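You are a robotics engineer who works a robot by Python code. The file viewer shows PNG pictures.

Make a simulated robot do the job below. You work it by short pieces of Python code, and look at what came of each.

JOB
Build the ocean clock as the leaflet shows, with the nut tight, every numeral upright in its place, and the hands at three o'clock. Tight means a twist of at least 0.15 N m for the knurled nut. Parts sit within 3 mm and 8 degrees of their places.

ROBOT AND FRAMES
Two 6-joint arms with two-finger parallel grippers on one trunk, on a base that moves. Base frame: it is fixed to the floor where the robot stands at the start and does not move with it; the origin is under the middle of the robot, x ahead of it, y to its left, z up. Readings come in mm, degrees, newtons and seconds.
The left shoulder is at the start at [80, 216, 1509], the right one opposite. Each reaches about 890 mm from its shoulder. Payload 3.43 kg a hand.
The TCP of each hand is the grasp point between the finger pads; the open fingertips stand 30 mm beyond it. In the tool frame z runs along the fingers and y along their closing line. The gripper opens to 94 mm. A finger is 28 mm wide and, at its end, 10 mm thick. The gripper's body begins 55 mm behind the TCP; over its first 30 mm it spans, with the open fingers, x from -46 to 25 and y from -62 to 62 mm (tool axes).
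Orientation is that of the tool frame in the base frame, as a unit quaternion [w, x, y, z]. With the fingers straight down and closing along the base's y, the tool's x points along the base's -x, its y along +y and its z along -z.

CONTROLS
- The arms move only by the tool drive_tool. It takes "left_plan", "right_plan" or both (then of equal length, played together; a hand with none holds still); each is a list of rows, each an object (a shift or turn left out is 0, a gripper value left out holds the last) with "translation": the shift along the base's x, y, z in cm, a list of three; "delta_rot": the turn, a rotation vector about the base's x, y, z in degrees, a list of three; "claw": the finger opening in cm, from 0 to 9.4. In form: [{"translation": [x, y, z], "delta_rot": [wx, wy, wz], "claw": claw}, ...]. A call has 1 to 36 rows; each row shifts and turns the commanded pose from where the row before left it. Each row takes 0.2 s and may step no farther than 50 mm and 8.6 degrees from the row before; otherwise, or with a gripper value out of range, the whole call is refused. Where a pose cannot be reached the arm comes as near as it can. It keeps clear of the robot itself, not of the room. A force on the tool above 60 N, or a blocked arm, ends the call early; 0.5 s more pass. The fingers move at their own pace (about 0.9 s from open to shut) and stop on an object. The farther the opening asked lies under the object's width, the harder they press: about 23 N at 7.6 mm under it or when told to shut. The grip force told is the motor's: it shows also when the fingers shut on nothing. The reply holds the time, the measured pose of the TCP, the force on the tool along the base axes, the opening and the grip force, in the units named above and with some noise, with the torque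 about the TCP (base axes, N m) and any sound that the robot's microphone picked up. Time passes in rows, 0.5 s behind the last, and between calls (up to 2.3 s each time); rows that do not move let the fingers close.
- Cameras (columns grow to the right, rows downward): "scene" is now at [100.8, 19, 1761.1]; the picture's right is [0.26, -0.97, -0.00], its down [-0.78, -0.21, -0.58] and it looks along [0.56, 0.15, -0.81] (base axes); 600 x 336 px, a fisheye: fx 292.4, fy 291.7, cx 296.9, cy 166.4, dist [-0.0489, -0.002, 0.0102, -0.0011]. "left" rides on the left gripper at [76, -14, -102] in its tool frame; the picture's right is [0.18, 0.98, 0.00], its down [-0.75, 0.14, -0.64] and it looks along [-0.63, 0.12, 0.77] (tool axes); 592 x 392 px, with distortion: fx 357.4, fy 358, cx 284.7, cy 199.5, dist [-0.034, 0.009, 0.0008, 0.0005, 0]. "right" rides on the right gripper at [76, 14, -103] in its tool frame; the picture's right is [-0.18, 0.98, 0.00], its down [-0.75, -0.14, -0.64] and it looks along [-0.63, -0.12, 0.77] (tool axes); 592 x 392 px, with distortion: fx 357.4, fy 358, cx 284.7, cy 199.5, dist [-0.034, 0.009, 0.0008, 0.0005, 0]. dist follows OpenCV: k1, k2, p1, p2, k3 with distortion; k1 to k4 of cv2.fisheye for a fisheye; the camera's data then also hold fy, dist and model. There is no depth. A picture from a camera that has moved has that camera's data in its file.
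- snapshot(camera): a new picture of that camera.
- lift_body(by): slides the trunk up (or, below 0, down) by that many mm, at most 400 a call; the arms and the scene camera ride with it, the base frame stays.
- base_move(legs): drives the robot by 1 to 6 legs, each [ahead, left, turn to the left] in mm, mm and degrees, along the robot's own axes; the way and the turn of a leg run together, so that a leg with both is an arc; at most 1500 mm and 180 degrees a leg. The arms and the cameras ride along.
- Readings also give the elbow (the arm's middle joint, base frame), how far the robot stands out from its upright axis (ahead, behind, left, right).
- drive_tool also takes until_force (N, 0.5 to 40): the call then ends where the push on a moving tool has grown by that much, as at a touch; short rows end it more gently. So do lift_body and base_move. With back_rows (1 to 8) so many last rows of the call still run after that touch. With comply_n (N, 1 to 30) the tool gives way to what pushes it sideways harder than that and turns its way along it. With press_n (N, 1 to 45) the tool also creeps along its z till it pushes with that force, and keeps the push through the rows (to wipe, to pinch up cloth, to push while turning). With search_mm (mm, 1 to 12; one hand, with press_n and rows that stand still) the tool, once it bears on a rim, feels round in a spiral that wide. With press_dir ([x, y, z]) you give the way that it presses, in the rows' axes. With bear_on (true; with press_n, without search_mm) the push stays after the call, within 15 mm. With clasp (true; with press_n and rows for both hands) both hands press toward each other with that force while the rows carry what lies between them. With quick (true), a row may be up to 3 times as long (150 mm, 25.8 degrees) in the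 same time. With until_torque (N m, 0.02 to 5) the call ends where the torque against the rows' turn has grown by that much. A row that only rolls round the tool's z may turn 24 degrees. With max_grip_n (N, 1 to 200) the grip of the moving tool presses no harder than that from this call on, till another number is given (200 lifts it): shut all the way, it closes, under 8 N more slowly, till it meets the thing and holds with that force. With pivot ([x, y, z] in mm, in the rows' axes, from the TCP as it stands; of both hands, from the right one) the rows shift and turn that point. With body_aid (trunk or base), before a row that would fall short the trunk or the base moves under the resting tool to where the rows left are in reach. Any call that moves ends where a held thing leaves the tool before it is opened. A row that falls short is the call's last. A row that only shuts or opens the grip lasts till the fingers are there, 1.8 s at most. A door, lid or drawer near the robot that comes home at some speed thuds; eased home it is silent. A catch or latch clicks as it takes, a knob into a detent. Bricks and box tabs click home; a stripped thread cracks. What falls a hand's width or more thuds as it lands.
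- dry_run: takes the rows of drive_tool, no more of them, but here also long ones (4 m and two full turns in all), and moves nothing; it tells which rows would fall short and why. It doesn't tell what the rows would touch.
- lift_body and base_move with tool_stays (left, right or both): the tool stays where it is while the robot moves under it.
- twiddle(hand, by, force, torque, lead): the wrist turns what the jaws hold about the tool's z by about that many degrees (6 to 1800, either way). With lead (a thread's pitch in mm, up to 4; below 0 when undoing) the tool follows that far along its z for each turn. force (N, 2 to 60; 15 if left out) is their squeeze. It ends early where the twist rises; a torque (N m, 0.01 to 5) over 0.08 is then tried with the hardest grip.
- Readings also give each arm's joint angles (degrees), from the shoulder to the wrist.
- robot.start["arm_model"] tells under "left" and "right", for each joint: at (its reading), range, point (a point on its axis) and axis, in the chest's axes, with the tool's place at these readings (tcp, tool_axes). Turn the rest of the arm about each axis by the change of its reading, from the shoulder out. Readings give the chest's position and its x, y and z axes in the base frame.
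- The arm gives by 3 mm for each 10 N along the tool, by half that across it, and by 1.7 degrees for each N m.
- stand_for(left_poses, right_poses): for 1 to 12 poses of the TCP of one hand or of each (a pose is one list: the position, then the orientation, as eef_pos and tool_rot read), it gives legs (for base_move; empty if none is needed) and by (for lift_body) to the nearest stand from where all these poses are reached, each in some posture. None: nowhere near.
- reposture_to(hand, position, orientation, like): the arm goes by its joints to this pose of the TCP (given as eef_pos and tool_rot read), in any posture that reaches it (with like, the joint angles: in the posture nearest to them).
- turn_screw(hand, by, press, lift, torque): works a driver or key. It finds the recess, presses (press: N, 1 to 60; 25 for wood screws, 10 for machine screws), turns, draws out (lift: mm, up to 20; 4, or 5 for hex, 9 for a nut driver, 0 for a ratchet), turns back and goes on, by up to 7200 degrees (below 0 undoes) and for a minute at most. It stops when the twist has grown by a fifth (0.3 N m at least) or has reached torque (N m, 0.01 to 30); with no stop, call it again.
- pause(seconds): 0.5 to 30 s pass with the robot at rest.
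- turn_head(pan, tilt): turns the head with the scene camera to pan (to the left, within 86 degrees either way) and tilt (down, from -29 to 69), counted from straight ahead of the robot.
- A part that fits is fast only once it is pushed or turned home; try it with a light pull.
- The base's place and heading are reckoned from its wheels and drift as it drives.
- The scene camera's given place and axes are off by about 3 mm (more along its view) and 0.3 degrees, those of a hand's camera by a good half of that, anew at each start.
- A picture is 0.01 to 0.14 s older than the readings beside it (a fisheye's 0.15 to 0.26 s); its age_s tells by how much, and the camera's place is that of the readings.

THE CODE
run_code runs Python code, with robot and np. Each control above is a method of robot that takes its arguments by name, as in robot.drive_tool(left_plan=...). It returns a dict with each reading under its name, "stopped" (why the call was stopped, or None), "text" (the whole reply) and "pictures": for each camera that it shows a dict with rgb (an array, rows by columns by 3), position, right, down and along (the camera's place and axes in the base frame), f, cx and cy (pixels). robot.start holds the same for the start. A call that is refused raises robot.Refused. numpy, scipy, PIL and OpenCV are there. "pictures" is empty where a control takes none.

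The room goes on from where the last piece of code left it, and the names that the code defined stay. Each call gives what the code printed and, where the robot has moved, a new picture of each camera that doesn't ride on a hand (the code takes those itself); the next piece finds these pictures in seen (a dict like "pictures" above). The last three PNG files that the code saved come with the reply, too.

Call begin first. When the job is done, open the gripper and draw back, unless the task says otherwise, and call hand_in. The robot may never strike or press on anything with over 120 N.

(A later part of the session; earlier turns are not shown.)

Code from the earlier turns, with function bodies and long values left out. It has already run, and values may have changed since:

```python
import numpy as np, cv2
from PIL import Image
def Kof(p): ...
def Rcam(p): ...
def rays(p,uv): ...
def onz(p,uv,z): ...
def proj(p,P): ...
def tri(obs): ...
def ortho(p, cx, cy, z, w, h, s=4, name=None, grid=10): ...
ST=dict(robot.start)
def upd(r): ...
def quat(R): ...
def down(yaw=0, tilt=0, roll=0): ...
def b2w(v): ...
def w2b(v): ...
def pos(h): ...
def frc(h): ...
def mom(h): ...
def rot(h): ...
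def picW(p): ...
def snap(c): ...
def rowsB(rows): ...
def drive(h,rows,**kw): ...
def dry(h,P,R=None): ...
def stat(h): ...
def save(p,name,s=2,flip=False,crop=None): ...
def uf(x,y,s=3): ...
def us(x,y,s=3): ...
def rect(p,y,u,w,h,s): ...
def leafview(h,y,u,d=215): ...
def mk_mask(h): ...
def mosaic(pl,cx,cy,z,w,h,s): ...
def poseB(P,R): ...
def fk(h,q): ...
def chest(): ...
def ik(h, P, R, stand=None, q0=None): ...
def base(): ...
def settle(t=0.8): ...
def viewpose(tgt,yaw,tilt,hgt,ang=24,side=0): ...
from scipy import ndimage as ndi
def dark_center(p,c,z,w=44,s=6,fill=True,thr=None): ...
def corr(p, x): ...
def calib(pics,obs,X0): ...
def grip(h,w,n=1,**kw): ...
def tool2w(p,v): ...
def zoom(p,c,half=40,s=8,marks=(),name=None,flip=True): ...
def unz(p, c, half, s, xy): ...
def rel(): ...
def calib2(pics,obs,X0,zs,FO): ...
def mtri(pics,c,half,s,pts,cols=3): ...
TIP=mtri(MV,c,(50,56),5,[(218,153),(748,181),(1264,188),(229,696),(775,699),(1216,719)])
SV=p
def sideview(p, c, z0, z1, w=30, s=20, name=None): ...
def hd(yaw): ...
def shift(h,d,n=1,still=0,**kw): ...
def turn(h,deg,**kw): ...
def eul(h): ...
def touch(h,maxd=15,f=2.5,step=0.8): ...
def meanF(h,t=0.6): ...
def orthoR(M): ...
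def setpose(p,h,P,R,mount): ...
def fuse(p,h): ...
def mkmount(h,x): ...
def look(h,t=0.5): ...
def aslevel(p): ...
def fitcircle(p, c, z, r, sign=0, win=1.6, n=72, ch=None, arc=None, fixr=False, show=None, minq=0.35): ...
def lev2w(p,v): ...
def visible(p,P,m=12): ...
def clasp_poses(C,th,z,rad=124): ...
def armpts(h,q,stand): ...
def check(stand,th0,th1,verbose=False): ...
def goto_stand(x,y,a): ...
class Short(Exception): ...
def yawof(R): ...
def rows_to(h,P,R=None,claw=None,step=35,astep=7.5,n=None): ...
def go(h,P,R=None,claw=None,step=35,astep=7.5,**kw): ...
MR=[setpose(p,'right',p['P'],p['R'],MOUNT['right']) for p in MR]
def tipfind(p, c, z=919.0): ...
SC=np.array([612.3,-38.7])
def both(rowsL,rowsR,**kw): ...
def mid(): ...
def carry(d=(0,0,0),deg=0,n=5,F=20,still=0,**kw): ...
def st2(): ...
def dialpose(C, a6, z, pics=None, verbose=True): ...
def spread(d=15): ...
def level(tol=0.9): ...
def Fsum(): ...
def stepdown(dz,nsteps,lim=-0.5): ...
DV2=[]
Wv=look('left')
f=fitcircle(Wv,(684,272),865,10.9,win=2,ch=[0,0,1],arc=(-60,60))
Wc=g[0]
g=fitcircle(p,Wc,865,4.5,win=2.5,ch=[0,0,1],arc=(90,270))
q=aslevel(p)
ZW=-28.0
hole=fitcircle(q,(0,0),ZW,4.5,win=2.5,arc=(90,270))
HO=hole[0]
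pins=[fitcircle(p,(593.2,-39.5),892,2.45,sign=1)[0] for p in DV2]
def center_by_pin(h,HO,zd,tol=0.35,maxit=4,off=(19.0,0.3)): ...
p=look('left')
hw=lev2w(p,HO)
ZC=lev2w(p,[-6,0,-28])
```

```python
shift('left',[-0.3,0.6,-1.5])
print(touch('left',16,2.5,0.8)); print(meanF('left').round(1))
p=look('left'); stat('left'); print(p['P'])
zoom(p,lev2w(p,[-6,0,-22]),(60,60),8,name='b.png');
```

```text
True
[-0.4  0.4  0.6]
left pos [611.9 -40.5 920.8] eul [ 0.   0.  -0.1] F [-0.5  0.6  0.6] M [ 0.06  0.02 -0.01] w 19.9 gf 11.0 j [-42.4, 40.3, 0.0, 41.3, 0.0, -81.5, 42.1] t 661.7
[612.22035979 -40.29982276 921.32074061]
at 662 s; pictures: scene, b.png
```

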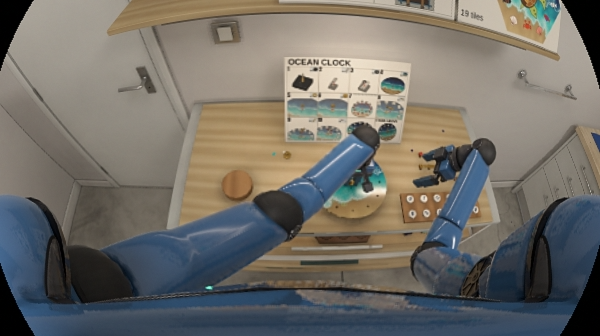

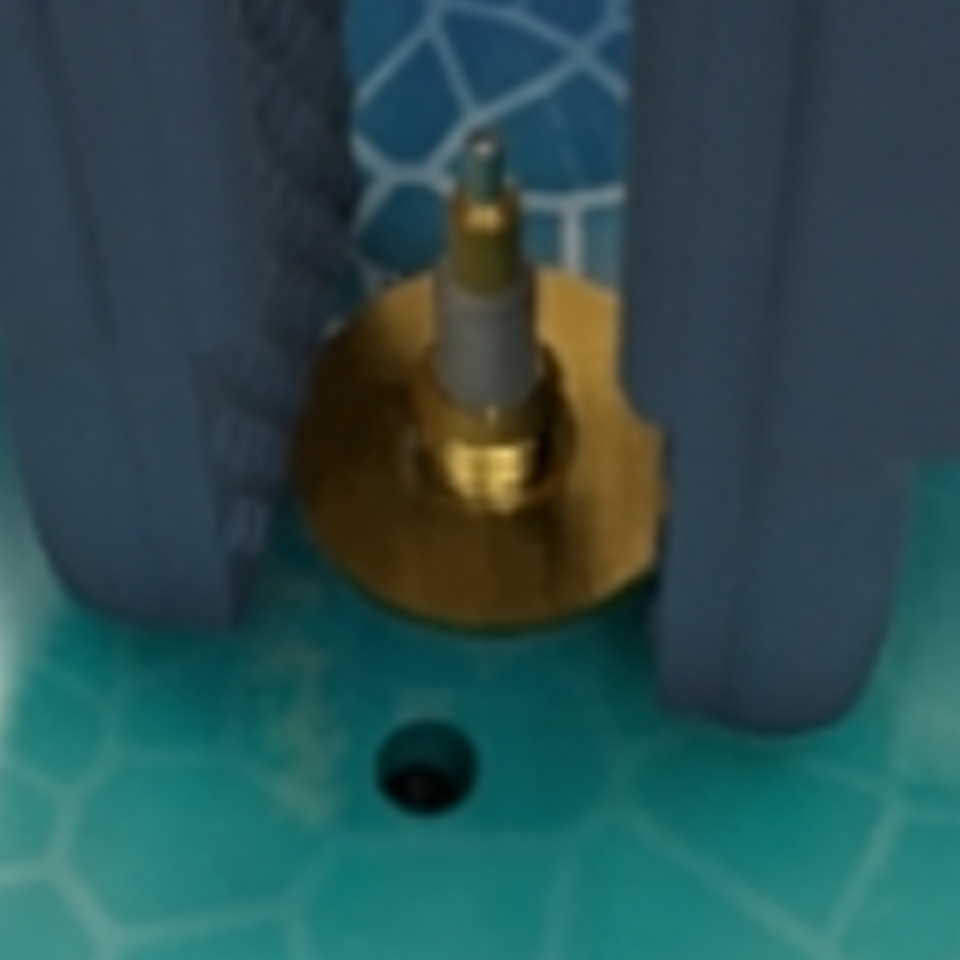

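```python
shift('left',[0,0,0.6]); grip('left',34); shift('left',[0,0,50],n=5)
p=look('left'); zoom(p,[*SC,895],(50,50),6,name='a.png')
im=sideview(SV,TIP[0],876,896,8,20).astype(float)
pr=im[:,50:110,:2].mean((1,2)); pr-=ndi.gaussian_filter1d(pr,20); 
fs=np.linspace(0.6,2.5,200); amp=[abs(np.sum(pr*np.exp(2j*np.pi*np.arange(len(pr))/20/f))) for f in fs]; print('pitch',fs[np.argmax(amp)])
go('left',[715,160,960],down(0),claw=40)
go('left',[726,162,912],down(0),step=15)
N1=look('left'); f=fitcircle(N1,(726,162),870.5,4.1,sign=1,win=3); print(f)
ortho(N1,726,162,870.5,60,50,s=14,name='b.png');
```

```text
pitch 1.2683417085427133
(array([726.75979771, 162.87595262, 870.5       ]), np.float64(4.195720410754066), 0.04092987145356908, 72)
at 669 s; pictures: scene, a.png, b.png
```

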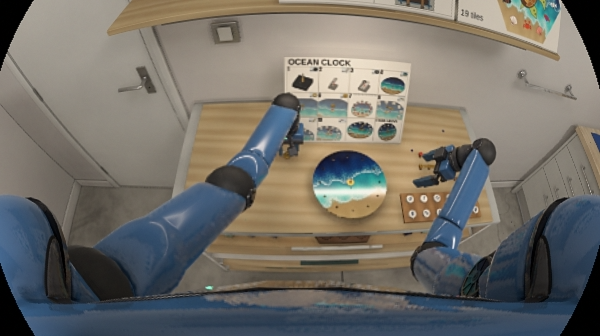

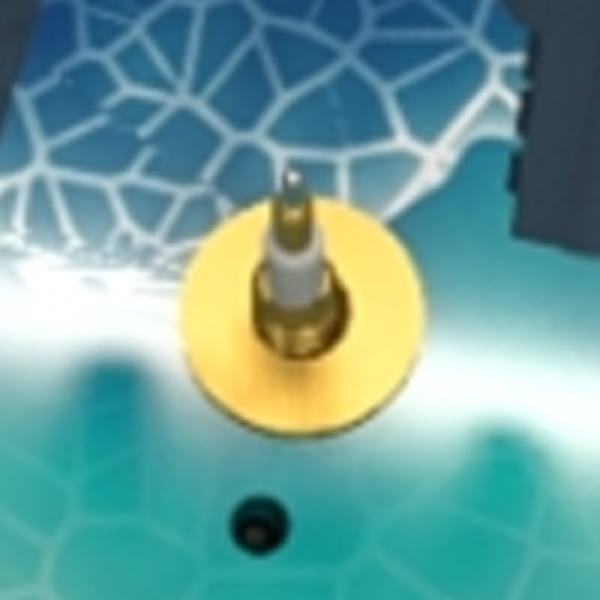

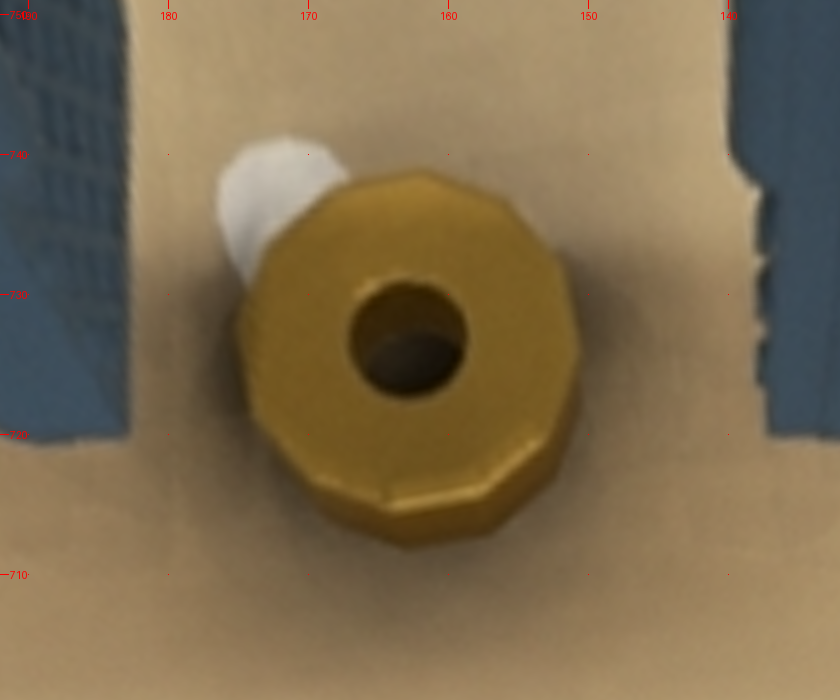

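```python
Nc=f[0]
go('left',[Nc[0],Nc[1],901],down(11),step=6)
print(touch('left',12)); ztab=look('left')['P'][2]; print(ztab)
shift('left',[0,0,1.5])
for i in range(5):
    p=look('left'); zn=ztab-29.5+7.2
    f=fitcircle(p,Nc,zn,4.15,sign=1,win=2.5,arc=(60,300)); e=(f[0]-lev2w(p,[0,0,-24]))[:2]; print(e.round(2),f[1:],p['P'].round(1))
    if abs(e@hd(11)[:2])<0.3 and np.linalg.norm(e)<0.9: break
    shift('left',np.r_[e,0])
print(meanF('left'))
grip('left',0,max_grip_n=15); settle(); stat('left')
shift('left',[0,0,12],n=3); 
p=look('left'); stat('left'); q=aslevel(p)
for z in(-22,-23.5):
    print(fitcircle(q,(0,0),z,4.15,win=2.5,arc=(60,300)))
ortho(q,0,0,-23,60,50,s=12,name='a.png');
```

```text
True
892.0213335477679
[0.2  0.79] (np.float64(4.237468388739166), 0.04189994184844048, 72) [727.5 163.  893.5]
[-0.43 -0.06] (np.float64(4.221447033223581), 0.043537976796327094, 72) [727.5 163.1 893.6]
[-0.36 -0.06] (np.float64(4.23191272135263), 0.002016057017726336, 72) [727.4 163.1 893.6]
[0.6 0.1] (np.float64(4.235005859751208), 0.04174954586654911, 72) [727.1 163.7 893.4]
[0.52 0.12] (np.float64(4.222915935968902), 0.004799338487900595, 72) [727.2 163.6 893.5]
[0.20510036 0.2406945  0.3       ]
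left pos [727.1 162.9 894.4] eul [10.9  0.1  0. ] F [ 0.6 -0.1  1.1] M [ 0.03 -0.01  0.  ] w 22.9 gf 13.1 j [-18.8, 43.6, 0.0, 29.7, 0.1, -73.5, 29.2] t 681.2
left pos [727.8 163.8 905.2] eul [10.9  0.3 -0. ] F [ 0.2  0.6 -1.3] M [-0.   -0.01  0.  ] w 22.8 gf 11.3 j [-18.7, 41.4, 0.0, 36.2, 0.2, -77.8, 29.1] t 682.7
(array([ -1.39703692,  -0.28331811, -22.        ]), np.float64(4.1048358835170955), 0.03127695336834613, 43)
(array([ -0.49201031,  -0.08978934, -23.5       ]), np.float64(4.169052465288776), 0.036475396724633846, 43)
at 683 s; pictures: scene, a.png
```

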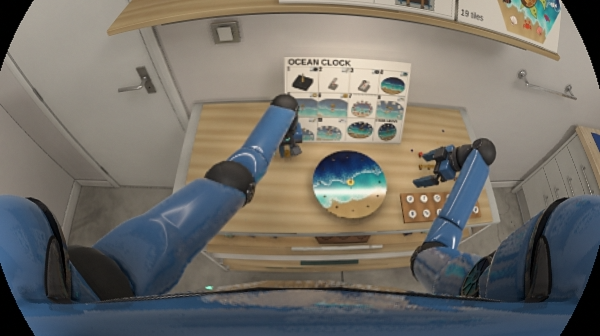

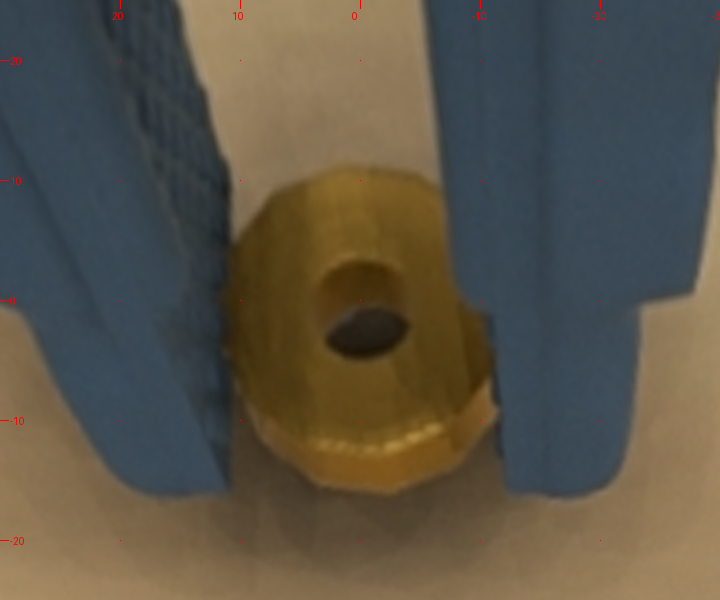

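```python
HO=np.array([-0.1,0,-24.2])
go('left',[720,160,968],down(0),step=15)
go('left',[SC[0],SC[1]-0.3,968],down(0),step=25)
go('left',[SC[0],SC[1]-0.3,956],down(0),step=6)
p=center_by_pin('left',HO,892,0.5,off=(18.7,0.6))
shift('left',[0,0,-20],n=12,until_force=2.5)
p=look('left'); stat('left'); hw=lev2w(p,HO); print(hw)
ZC=lev2w(p,[-6,0,-28]);zoom(p,ZC,(50,50),10,[[hw[0],hw[1],919],[hw[0],hw[1],907.7],[hw[0]-18.7,hw[1]-0.6,892]],name='b.png');
```

```text
err [0.01 0.96] 2.47 0.04 72 [612.5 -39.3 954.7]
err [-0.1   0.12] 2.44 0.0 72 [613.3 -39.1 954.7]
left pos [614.2 -37.3 934.6] eul [ 0.5 -0.1  0.3] F [-0.6  0.4 -0.3] M [-0.01 -0.01  0.03] w 22.8 gf 12.2 j [-42.4, 39.5, 0.0, 45.0, -0.3, -84.6, 42.5] t 692.2
[613.49970992 -38.51150843 909.77423515]
at 692 s; pictures: scene, b.png
```

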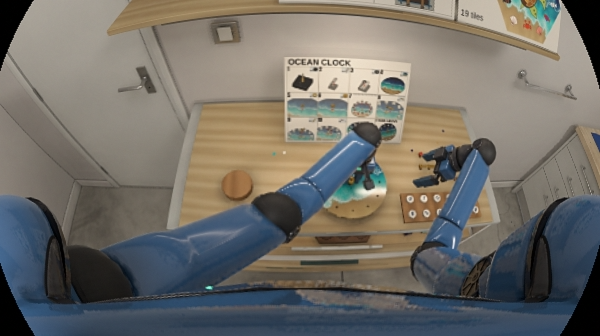

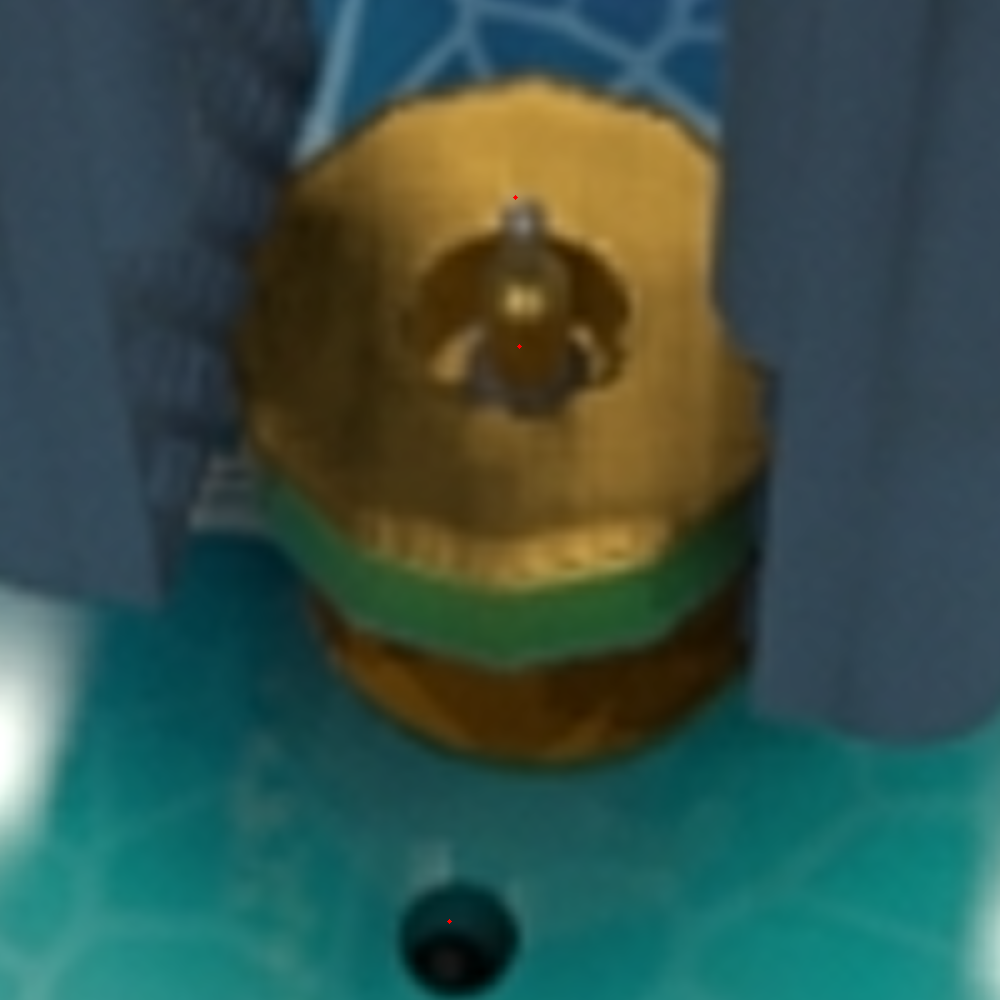

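```python
shift('left',[-0.65,-0.35,-1.0])
print(touch('left',8,2.0,0.5)); print(meanF('left').round(1))
p=look('left'); stat('left'); print(p['P']); hw=lev2w(p,HO)
ZC=lev2w(p,[-6,0,-28]);zoom(p,ZC,(50,50),10,[[hw[0],hw[1],919],[hw[0],hw[1],907.7],[hw[0]-18.7,hw[1]-0.6,892]],name='b.png');
```

```text
True
[-0.2  0.3 -1.4]
left pos [613.1 -38.5 927.6] eul [0.5 0.  0.4] F [-0.5  0.6 -1.8] M [ 0.01 -0.03 -0.03] w 22.8 gf 11.9 j [-42.5, 39.9, 0.0, 43.3, -0.3, -83.3, 42.5] t 696.7
[612.89963923 -39.23062959 927.66611421]
at 697 s; pictures: scene, b.png
```

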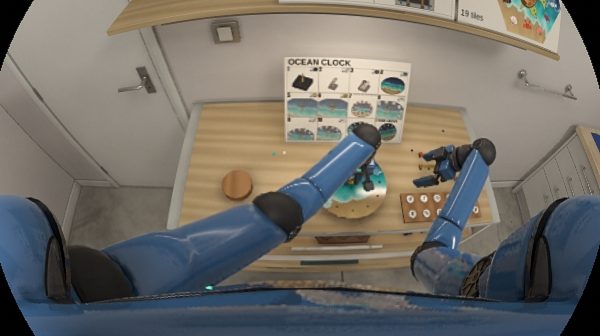

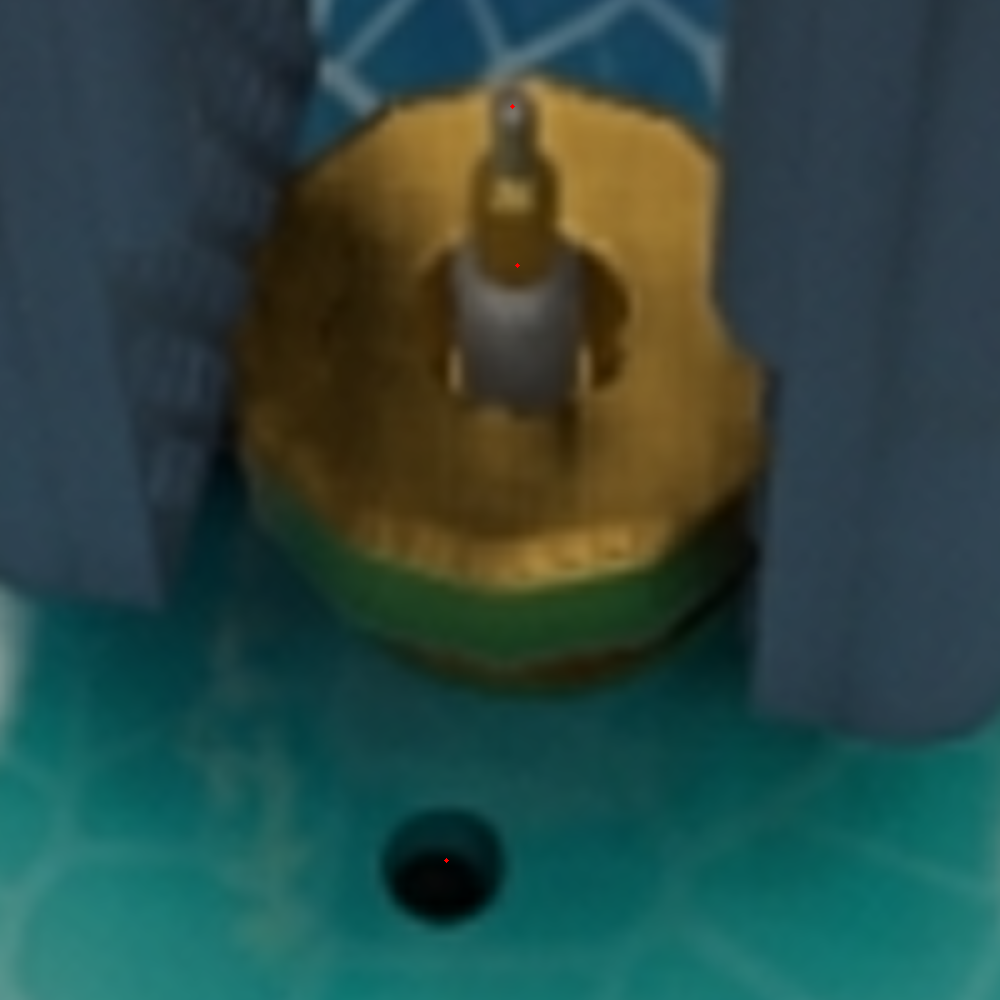

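```python
r=upd(robot.twiddle(hand='left',by=360,force=12,torque=0.06,lead=1.25)); print(r['text'])
p=look('left'); stat('left'); print(p['P'])
zoom(p,lev2w(p,[-6,0,-28]),(60,60),8,name='b.png');
```

```text
time: 714.4
left_eef_pos: [581.6, 194.8, 926.7]
left_tool_rot: [0.0, 0.981, 0.192, 0.001]
left_force: [-0.2, -0.7, 0.1]
left_mean force: [0.06, -0.21, -0.11]
left_moment: [0.03, 0.0, -0.03]
left_gripper_width: 35.8
left_finger_force: 0.0
left_joint angles: [-42.4, 39.6, 0.0, 43.6, 0.0, -83.0, -137.9]
left_elbow: [291.0, 300.3, 1206.8]
right_eef_pos: [654.7, -16.9, 1001.6]
right_tool_rot: [0.194, -0.632, 0.731, 0.168]
right_force: [-0.5, 0.0, 0.0]
right_mean force: [-0.05, 0.16, -0.35]
right_moment: [-0.02, 0.01, -0.01]
right_gripper_width: 94.1
right_finger_force: 0.1
right_joint angles: [36.5, 15.2, 0.0, 91.7, 31.2, -107.6, -86.4]
right_elbow: [335.3, -40.3, 1122.6]
trunk travel left (down, up): [-794.0, 46.0]
robot x, y, heading: [52.8, 157.0, 22.2]
stands out: [606.0, 402.0, 374.0, 544.0]
chest position: [54.1, 159.2, 1462.7]
chest axes: [[0.9249, 0.3802, -0.0002], [-0.3802, 0.9249, 0.0001], [0.0002, 0.0, 1.0]]
head pan, tilt: [0.0, 60.0]
fingers rolled: 360.0
strokes: 3
left pos [612.3 -37.4 926.7] eul [-1.799e+02  1.000e-01  0.000e+00] F [-0.6 -0.7 -0.1] M [-0.04 -0.    0.  ] w 35.8 gf 0.1 j [-42.4, 39.6, 0.0, 43.6, 0.0, -83.0, -137.9] t 714.9
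[612.46786552 -37.93053734 926.65634455]
at 715 s; pictures: scene, b.png
```

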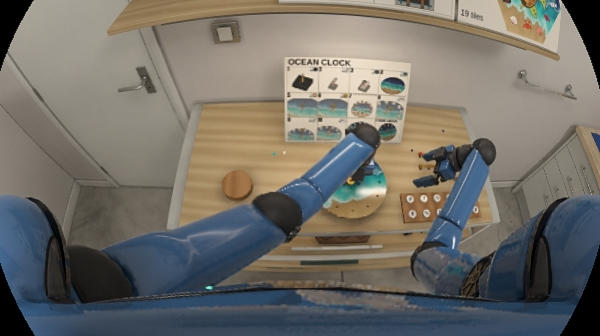

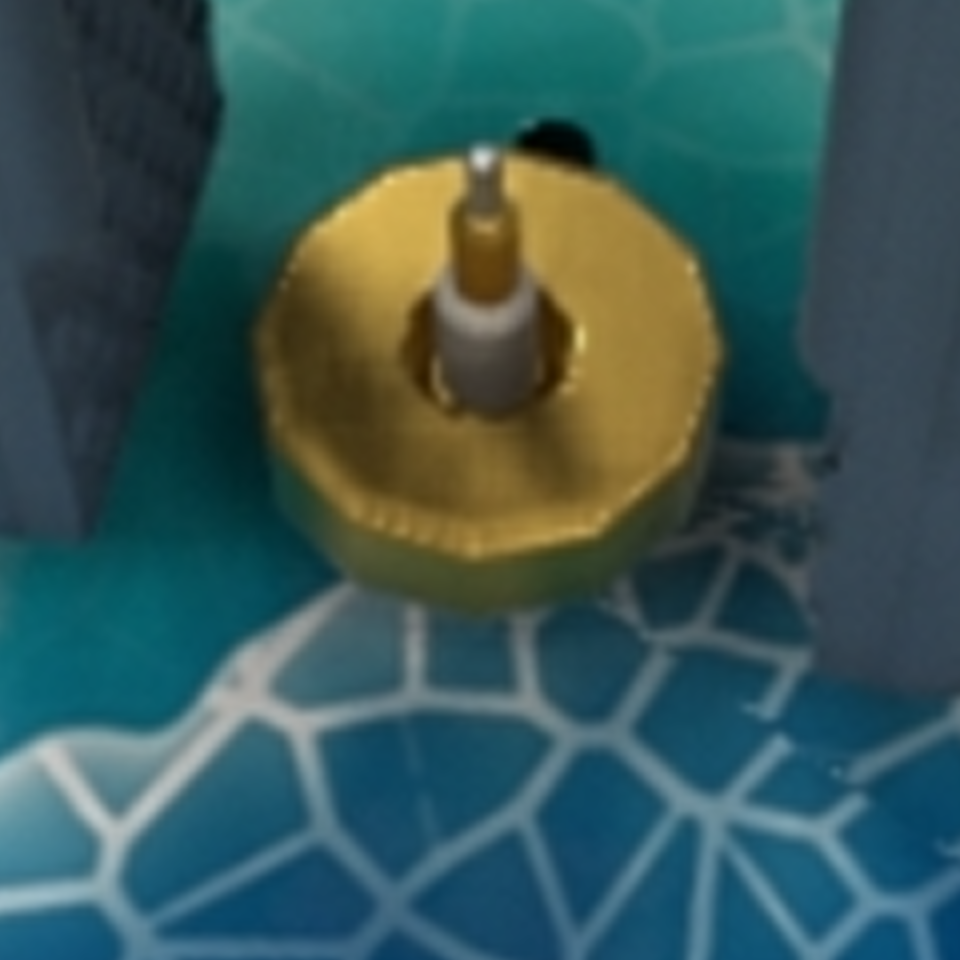

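```python
go('right',[612,-228,985],down(90,45)); go('right',[612,-228,945],down(90,48),step=12,until_force=4)
a=sideview(look('right'),[612.3,-39],884,924,44,14)
r=upd(robot.twiddle(hand='left',by=1080,force=12,torque=0.06,lead=1.25)); print(r['stopped'],r['text'].split('head pan')[1])
p=look('left'); stat('left'); print(p['P'])
b=sideview(look('right'),[612.3,-39],884,924,44,14)
Image.fromarray(np.hstack([a,b])).save('a.png')
zoom(p,lev2w(p,[-6,0,-28]),(60,60),8,name='b.png');
```

```text
the twist at the wrist rose to the torque asked for , tilt: [0.0, 60.0]
fingers rolled: 631.0
strokes: 6
stopped: the twist at the wrist rose to the torque asked for
left pos [612.1 -40.3 925.9] eul [-44.4  -0.2   0.5] F [ 0.   0.  -0.1] M [0.   0.03 0.01] w 35.8 gf 0.0 j [-42.6, 39.9, 0.0, 42.9, -0.4, -82.4, -2.2] t 773.5
[613.05323564 -40.54816862 926.09614992]
at 774 s; pictures: scene, a.png, b.png
```

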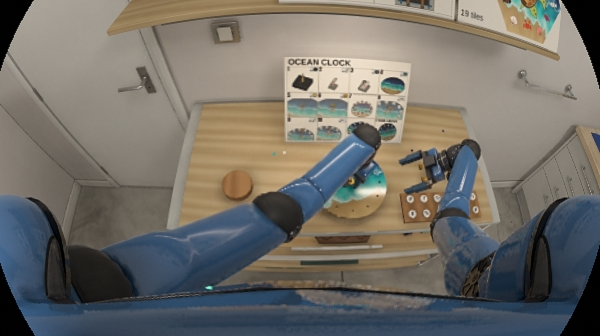

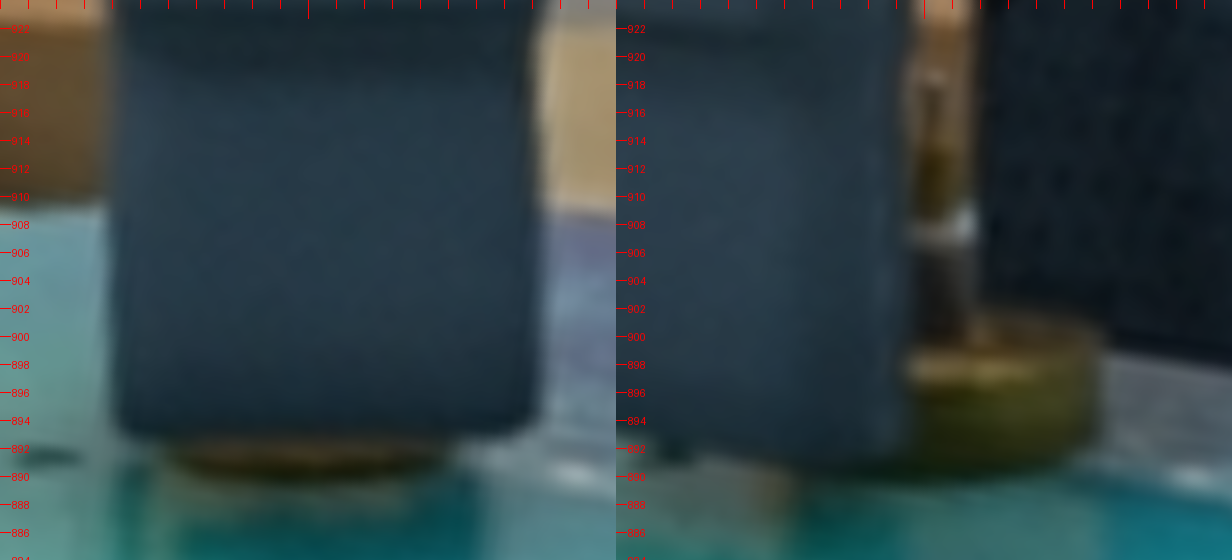

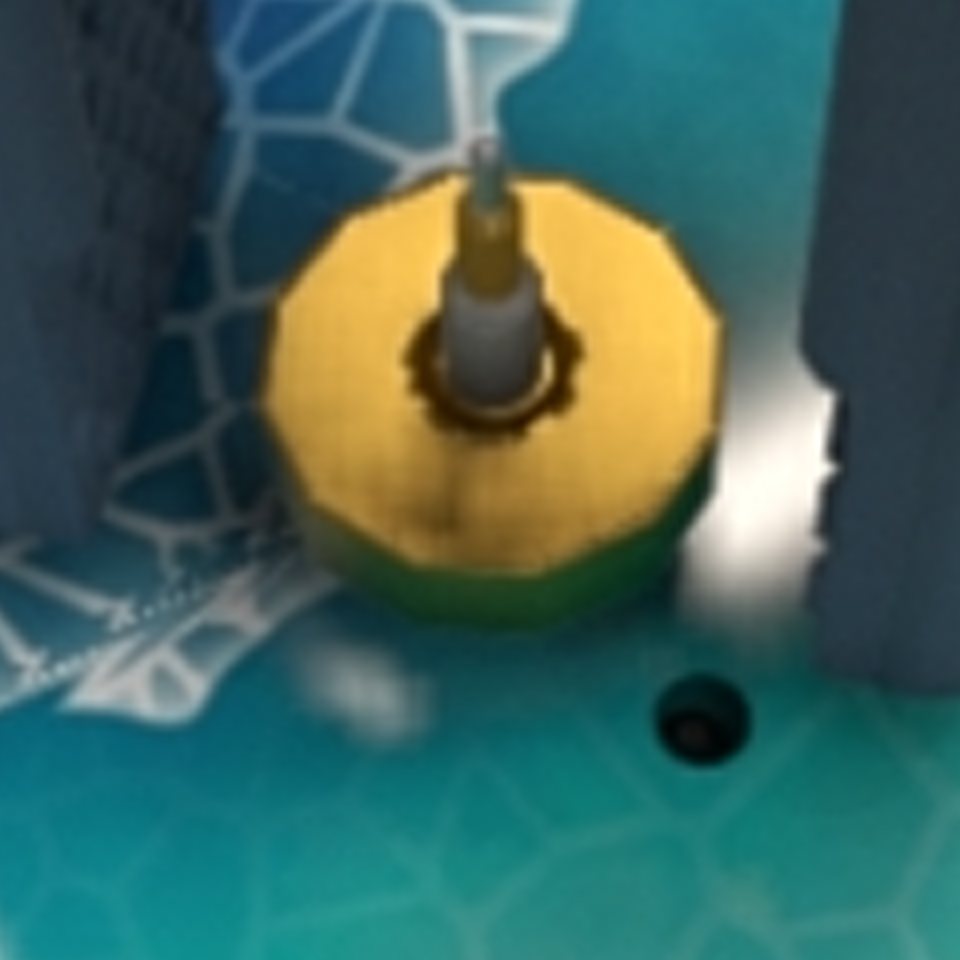

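```python
def poly_angle(p,c,z,r=11.9,n=12):
    a=np.radians(np.arange(0,360,2.)); t=np.linspace(r-1.5,r+1.5,31)
    P=np.r_[c[:2]]+np.c_[np.cos(a),np.sin(a)][:,None,:]*t[None,:,None]
    uv=proj(p,np.c_[P.reshape(-1,2),np.full(P.shape[0]*31,z)])
    v=ndi.map_coordinates(p['rgb'][...,0].astype(float),[uv[:,1],uv[:,0]],order=3).reshape(len(a),31)
    rr=t[(-ndi.gaussian_filter1d(v,1.5,axis=1,order=1)).argmax(1)]
    rr=np.clip(rr-ndi.median_filter(rr,15,mode='wrap'),-.4,.4)
    s=np.sum(rr*np.exp(1j*n*a)); return np.degrees(np.angle(s))/n, abs(s)/len(a)
p=look('left'); f=fitcircle(p,(612.4,-39),900,11.8,sign=-1,win=1.5,ch=[1,0,0]); print(f,p['P'])
va=poly_angle(p,f[0],900); print('vertex at',va)
yaw=va[0]+15; yaw+=30*np.round((-20-yaw)/30); print(yaw)
go('left',[f[0][0],f[0][1],924],down(yaw),step=2)
p=look('left'); f=fitcircle(p,(612.4,-39),900,11.8,sign=-1,win=1.5,ch=[1,0,0]); e=f[0]-lev2w(p,[0,0,-24]); print(e)
if np.linalg.norm(e[:2])>0.5: shift('left',np.r_[e[:2],0])
def meanM(h,n=5):
    m=[];F=[]
    for i in range(n): settle(0.5); m.append(mom(h)); F.append(frc(h))
    return np.mean(m,0),np.mean(F,0)
print(meanM('left'))
grip('left',0,max_grip_n=200); print(meanM('left'),ST['left_gripper_width'],ST['left_finger_force'])
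for i in range(12):
    turn('left',-3); M,Fm=meanM('left',4); print(round(eul('left')[0],1),M.round(3),Fm.round(1),ST['left_gripper_width'])
    if M[2]>0.21: break
```

```text
(array([612.70825038, -39.99613991, 900.        ]), np.float64(11.750452604469354), 0.12929209388300755, 69) [613.04968431 -40.54654933 926.0431942 ]
vertex at (np.float64(6.907634136938412), np.float64(0.07808697199515159))
-8.092365863061588
[-0.40058226  0.3680812  -1.03149158]
(array([ 0.0014611 , -0.00706153, -0.022     ]), array([-0.20004773,  0.14553661,  0.34      ]))
(array([ 0.03862311, -0.00050526, -0.006     ]), array([0.10956917, 0.53813994, 0.06      ])) 23.0 22.9
-11.0 [-0.042 -0.069  0.012] [ 1.7 -1.9  0.8] 23.0
-14.0 [-0.062  0.028  0.048] [-0.5 -2.3  1. ] 23.0
-17.1 [-0.047  0.016  0.05 ] [-0.2 -2.3  0.7] 23.0
-19.9 [ 0.016 -0.068  0.038] [ 2.  -0.1  1. ] 23.0
-22.9 [-0.041 -0.067  0.05 ] [ 1.8 -2.   0.8] 23.0
-26.0 [-0.012 -0.09   0.038] [-0.2 -2.5  0.8] 23.0
-28.9 [-0.013 -0.019  0.042] [-0.4 -2.5  0.9] 23.0
-31.8 [-0.021 -0.018  0.027] [-0.2 -2.6  1. ] 23.0
-34.9 [-0.027 -0.013  0.038] [-0.2 -2.4  1.2] 23.0
-38.0 [-0.06   0.005  0.062] [-0.3 -2.9  0.8] 23.0
-40.9 [0.02  0.016 0.035] [-0.7 -0.3  1. ] 23.0
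-44.1 [ 0.016 -0.007  0.035] [-0.9  0.1  0.8] 23.0
at 813 s; pictures: scene
```

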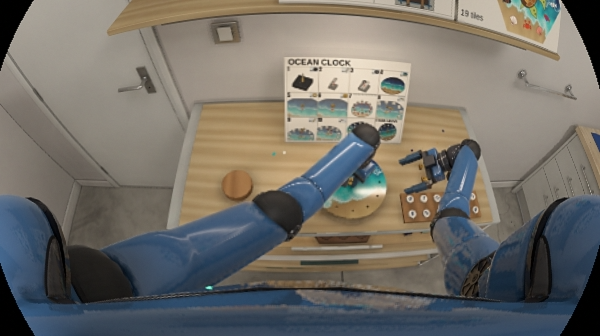

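```python
for i in range(22):
    turn('left',-5); M,Fm=meanM('left',2); print(round(eul('left')[0],1),M[2].round(3),Fm.round(1),ST['left_gripper_width'],pos('left').round(1))
    if M[2]>0.2 or ST['left_joint angles'][6]<-160: break
p=look('left'); zoom(p,lev2w(p,[-6,0,-28]),(70,70),6,name='b.png'); 
pr=look('right'); dialpose(SC,-180,891,[pr,p]); sideview(pr,[612.3,-39],884,924,44,14,'a.png');
```

```text
-49.2 0.06 [-1.1 -2.   0.7] 23.0 [612.8 -37.6 924.7]
-54.2 0.055 [-1.  -2.3  1.1] 23.0 [612.8 -37.6 924.7]
-59.1 0.065 [-0.8 -2.7  0.5] 23.0 [612.8 -37.6 924.6]
-63.9 0.03 [-2.5 -2.7  0.8] 23.0 [612.8 -37.6 924.6]
-69.1 0.035 [-0.7 -1.4  0.5] 23.3 [612.8 -37.8 924.6]
-74.1 0.07 [-0.1 -2.8  0.8] 23.3 [612.7 -37.8 924.6]
-78.9 0.05 [-0.5 -3.   0.8] 23.3 [612.6 -37.7 924.6]
-84.0 0.035 [-1.  -2.6  0.6] 23.3 [612.6 -37.7 924.6]
-88.9 0.055 [-0.2 -0.5  0.9] 23.3 [612.4 -37.8 924.6]
-93.8 0.06 [-1.   0.5  1.2] 23.3 [612.4 -37.9 924.6]
-99.1 0.065 [-0.9  0.2  0.6] 23.3 [612.  -39.4 925.1]
-104.0 0.055 [-3.   0.5  1.1] 23.3 [612.1 -39.5 925.1]
-109.0 0.06 [-3.3 -1.7  1.2] 23.3 [612.  -39.3 925.1]
-114.1 0.075 [-3.7 -1.4  1.1] 23.2 [611.9 -39.4 925. ]
-119.0 0.075 [-2.8 -1.9  0.3] 23.2 [611.8 -39.2 925. ]
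-123.9 0.09 [-2.5 -2.1  0.8] 23.2 [611.8 -39.1 925. ]
-129.0 0.065 [-3.9 -1.8  0.8] 23.2 [611.8 -39.1 925. ]
-133.8 0.095 [-2.  -0.5 -0.2] 23.2 [611.2 -39.9 925.4]
-139.2 0.095 [-2.8 -1.7  1.4] 23.3 [611.2 -39.7 925.4]
-143.8 0.08 [-2.2  0.9  0.2] 23.6 [612.2 -38.9 925.8]
-148.9 0.095 [-0.9  0.1  0.4] 23.7 [612.3 -37.9 925. ]
-153.9 0.1 [-0.9  0.5  1.1] 23.8 [612.7 -38.  925. ]
dial [ 611.8   -38.97  891.71 -181.33] [('r', 2), ('r', 3), ('r', 4), ('r', 5), ('r', 6), ('r', 7), ('r', 10), ('l', 10)] [ 0.1  0.1 -0.   0.1 -0.1 -0.1  0.3  0.1 -0.2 -0.1  0.5  0.2  0.5  0.1
  0.3 -0.4  0. ]
at 848 s; pictures: scene, b.png, a.png
```

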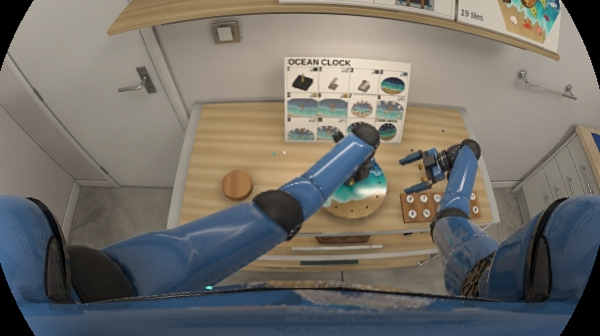

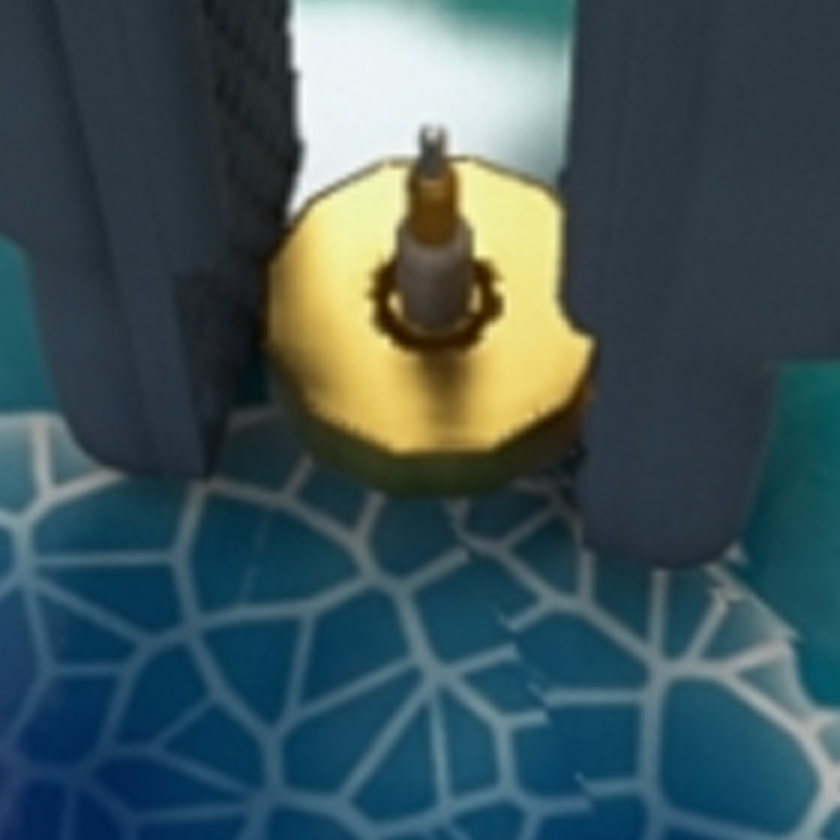

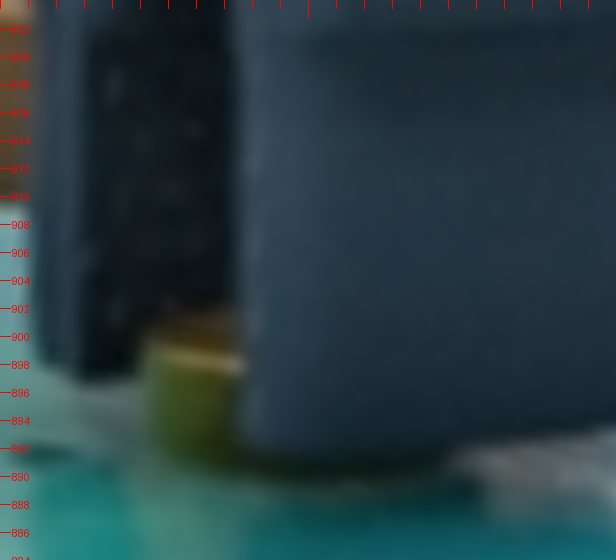

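```python
grip('left',34)
go('left',[612.4,-39.2,924],down(-80),astep=7); go('left',[612.4,-39.2,924],down(0),astep=7)
def center_nut():
    for i in range(3):
        p=look('left'); f=fitcircle(p,(612.4,-39),899.7,11.8,sign=-1,win=1.5,ch=[1,0,0]); e=f[0]-lev2w(p,[0,0,-24]); print(e.round(2),p['P'].round(1))
        if np.linalg.norm(e[:2])<0.5: break
        shift('left',np.r_[e[:2],0])
    return p,f
p,f=center_nut(); print('vertex',poly_angle(p,f[0],899.7))
r=upd(robot.twiddle(hand='left',by=360,force=25,torque=0.22,lead=1.25)); print(r['stopped'],r['text'].split('head pan')[1])
p=look('left'); stat('left'); f=fitcircle(p,(612.4,-39),899.7,11.8,sign=-1,win=1.5,ch=[1,0,0]); print('vertex',poly_angle(p,f[0],899.7))
zoom(p,lev2w(p,[-6,0,-28]),(70,70),6,name='b.png'); 
pr=look('right'); dialpose(SC,-181,891,[pr,p]); sideview(pr,[612.3,-39],884,924,44,14,'a.png');
```

```text
[ 1.31  1.25 -0.06] [612.5 -40.4 923.8]
[-0.17 -0.64 -0.15] [612.8 -37.8 923.8]
[-0.14 -0.65 -0.15] [612.8 -37.8 923.8]
vertex (np.float64(-5.542094082047526), np.float64(0.08624801039071942))
the twist at the wrist rose to the torque asked for , tilt: [0.0, 60.0]
fingers rolled: 1.0
strokes: 2
stopped: the twist at the wrist rose to the torque asked for
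left pos [611.8 -38.7 923.7] eul [-5.4  0.3  0.2] F [-0.5 -0.2 -0.3] M [-0.01  0.02 -0.01] w 35.3 gf 0.1 j [-42.3, 40.7, 0.0, 41.0, 0.1, -82.0, 36.6] t 867.8
vertex (np.float64(-12.703215964851156), np.float64(0.08069808252410929))
dial [ 612.32  -38.77  891.12 -180.89] [('r', 2), ('r', 3), ('r', 4), ('r', 5), ('r', 10), ('l', 3), ('l', 9), ('l', 10)] [-0.2  0.7  0.1  0.4  0.3  0.2  0.7 -0.   0.2  0.3  0.6 -0.2 -0.4 -0.1
 -0.6 -0.1  0. ]
at 868 s; pictures: scene, b.png, a.png
```

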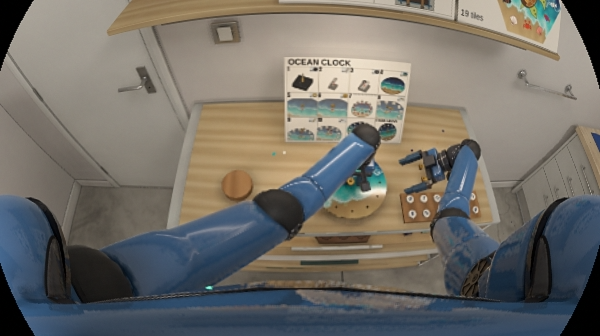

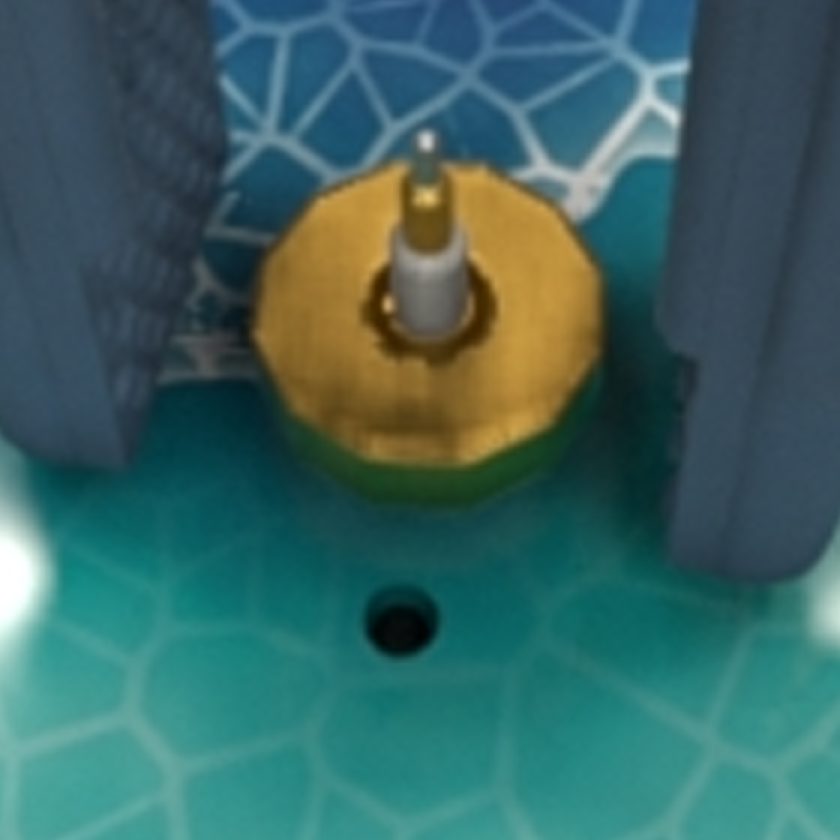

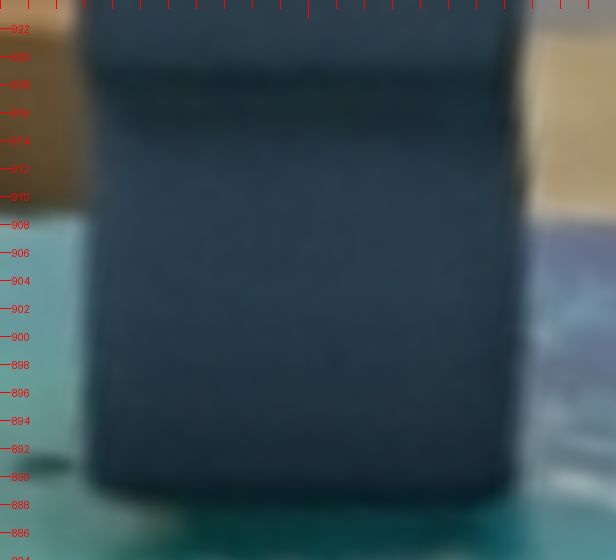

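```python
go('left',pos('left'),down(2.3)); p,f=center_nut()
grip('left',0,max_grip_n=200); print(meanM('left',3),ST['left_gripper_width'],ST['left_finger_force'])
def nutrel():
    p=look('left',0); f=fitcircle(p,(612.4,-39),899.7,4.3,sign=1,win=1.0,ch=[1,0,0],arc=(100,260)); 
    return p
seq=[]
for i in range(6):
    turn('left',-4); m=[mom('left')[2]]
    for k in range(4): settle(0.5); m.append(mom('left')[2])
    print(round(eul('left')[0],1),np.round(m,2),frc('left').round(1),ST['left_gripper_width'])
    seq.append(look('left',0))
    if np.mean(m)>0.22: break
Image.fromarray(np.hstack([ortho(aslevel(p),0,0,-24,30,40,s=9) for p in seq])).save('a.png')
```

```text
[-0.37 -0.38 -0.49] [613.7 -39.  924.2]
[0.24 0.72 0.1 ] [613.  -40.  923.6]
[-0.17 -0.25 -0.04] [613.  -39.  923.7]
(array([-0.02110327, -0.01663954, -0.01      ]), array([-0.16357387, -0.7607885 ,  0.13333333])) 23.4 23.1
-1.6 [-0.05 -0.05 -0.02 -0.06  0.02] [ 0.2 -0.1  0.5] 22.7
-5.3 [0.13 0.08 0.1  0.06 0.07] [-0.1 -0.6  0.3] 22.5
-9.4 [0.25 0.15 0.07 0.07 0.1 ] [-0.7 -2.4  1.2] 22.4
-13.4 [0.16 0.12 0.1  0.08 0.11] [-0.7  1.   0. ] 22.4
-17.4 [0.18 0.15 0.07 0.08 0.09] [3.  0.6 1.2] 22.4
-21.3 [0.27 0.13 0.11 0.1  0.08] [2.  0.5 2.1] 22.4
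at 889 s; pictures: scene, a.png
```

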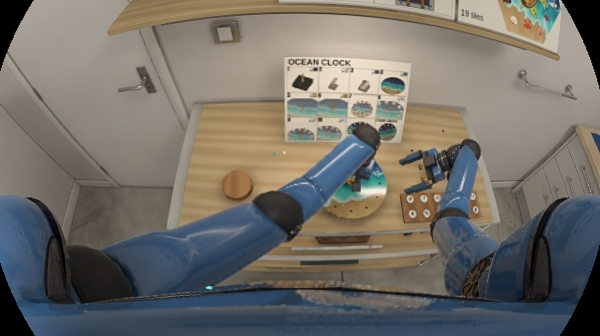

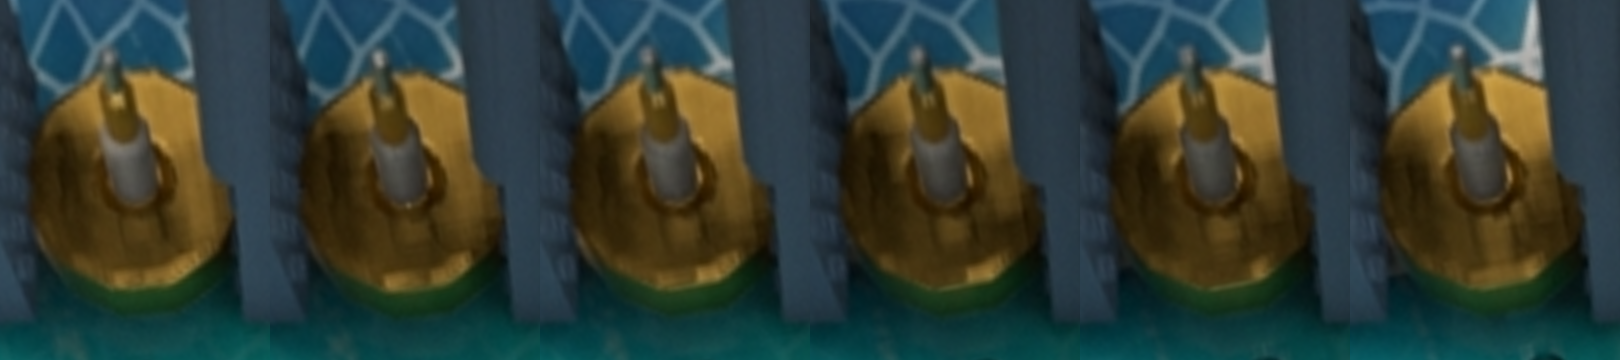

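```python
KNOWN=('time','left_','right_','trunk','robot x','stands','chest','head','left joints','right joints')
def extra(r):
    for l in r['text'].split('\n'):
        if l and not any(l.startswith(s) for s in KNOWN) and not l.startswith('stopped in row'): print('  !',l)
def drive(h,rows,quiet=False,**kw):
    for k in('pivot','press_dir'):
        if k in kw: kw[k]=w2b(kw[k]).tolist()
    r=robot.drive_tool(**{h+'_plan':rowsB(rows)},**kw); upd(r)
    if r['stopped'] and not quiet: print('STOPPED:',r['stopped'])
    extra(r); return r
def touch(h,maxd=15,f=2.5,step=0.8):
    n=min(int(np.ceil(maxd/step)),36)
    return drive(h,[{'translation':[0,0,-maxd/n/10]} for i in range(n)],quiet=True,until_force=f)['stopped'] is not None
print(meanM('left',3)); y0=eul('left')[0]
r=drive('left',[{'delta_rot':[0,0,-0.5]}]*10,until_torque=0.15); print(eul('left')[0]-y0,mom('left'))
grip('left',36)
for i in range(3):
    p=look('left',0.5 if i==0 else 15); f=fitcircle(p,(612.4,-39),899.7,11.8,sign=-1,win=1.5,ch=[1,0,0]); print('vertex',poly_angle(p,f[0],899.7))
zoom(p,lev2w(p,[-6,0,-28]),(70,70),6,name='b.png');
```

```text
(array([-0.00196636, -0.03156158,  0.09      ]), array([2.42814231, 0.49296431, 1.06666667]))
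STOPPED: stopped in row 3 (left hand): the torque grew by the amount asked; the commanded pose is now the measured one
-0.3436525350274522 [-0.03905371 -0.01657732  0.03      ]
vertex (np.float64(2.8723032243028697), np.float64(0.07760093475118075))
vertex (np.float64(3.15439376158272), np.float64(0.06807125626457926))
vertex (np.float64(3.135287268639889), np.float64(0.07268427122002093))
at 923 s; pictures: scene, b.png
```

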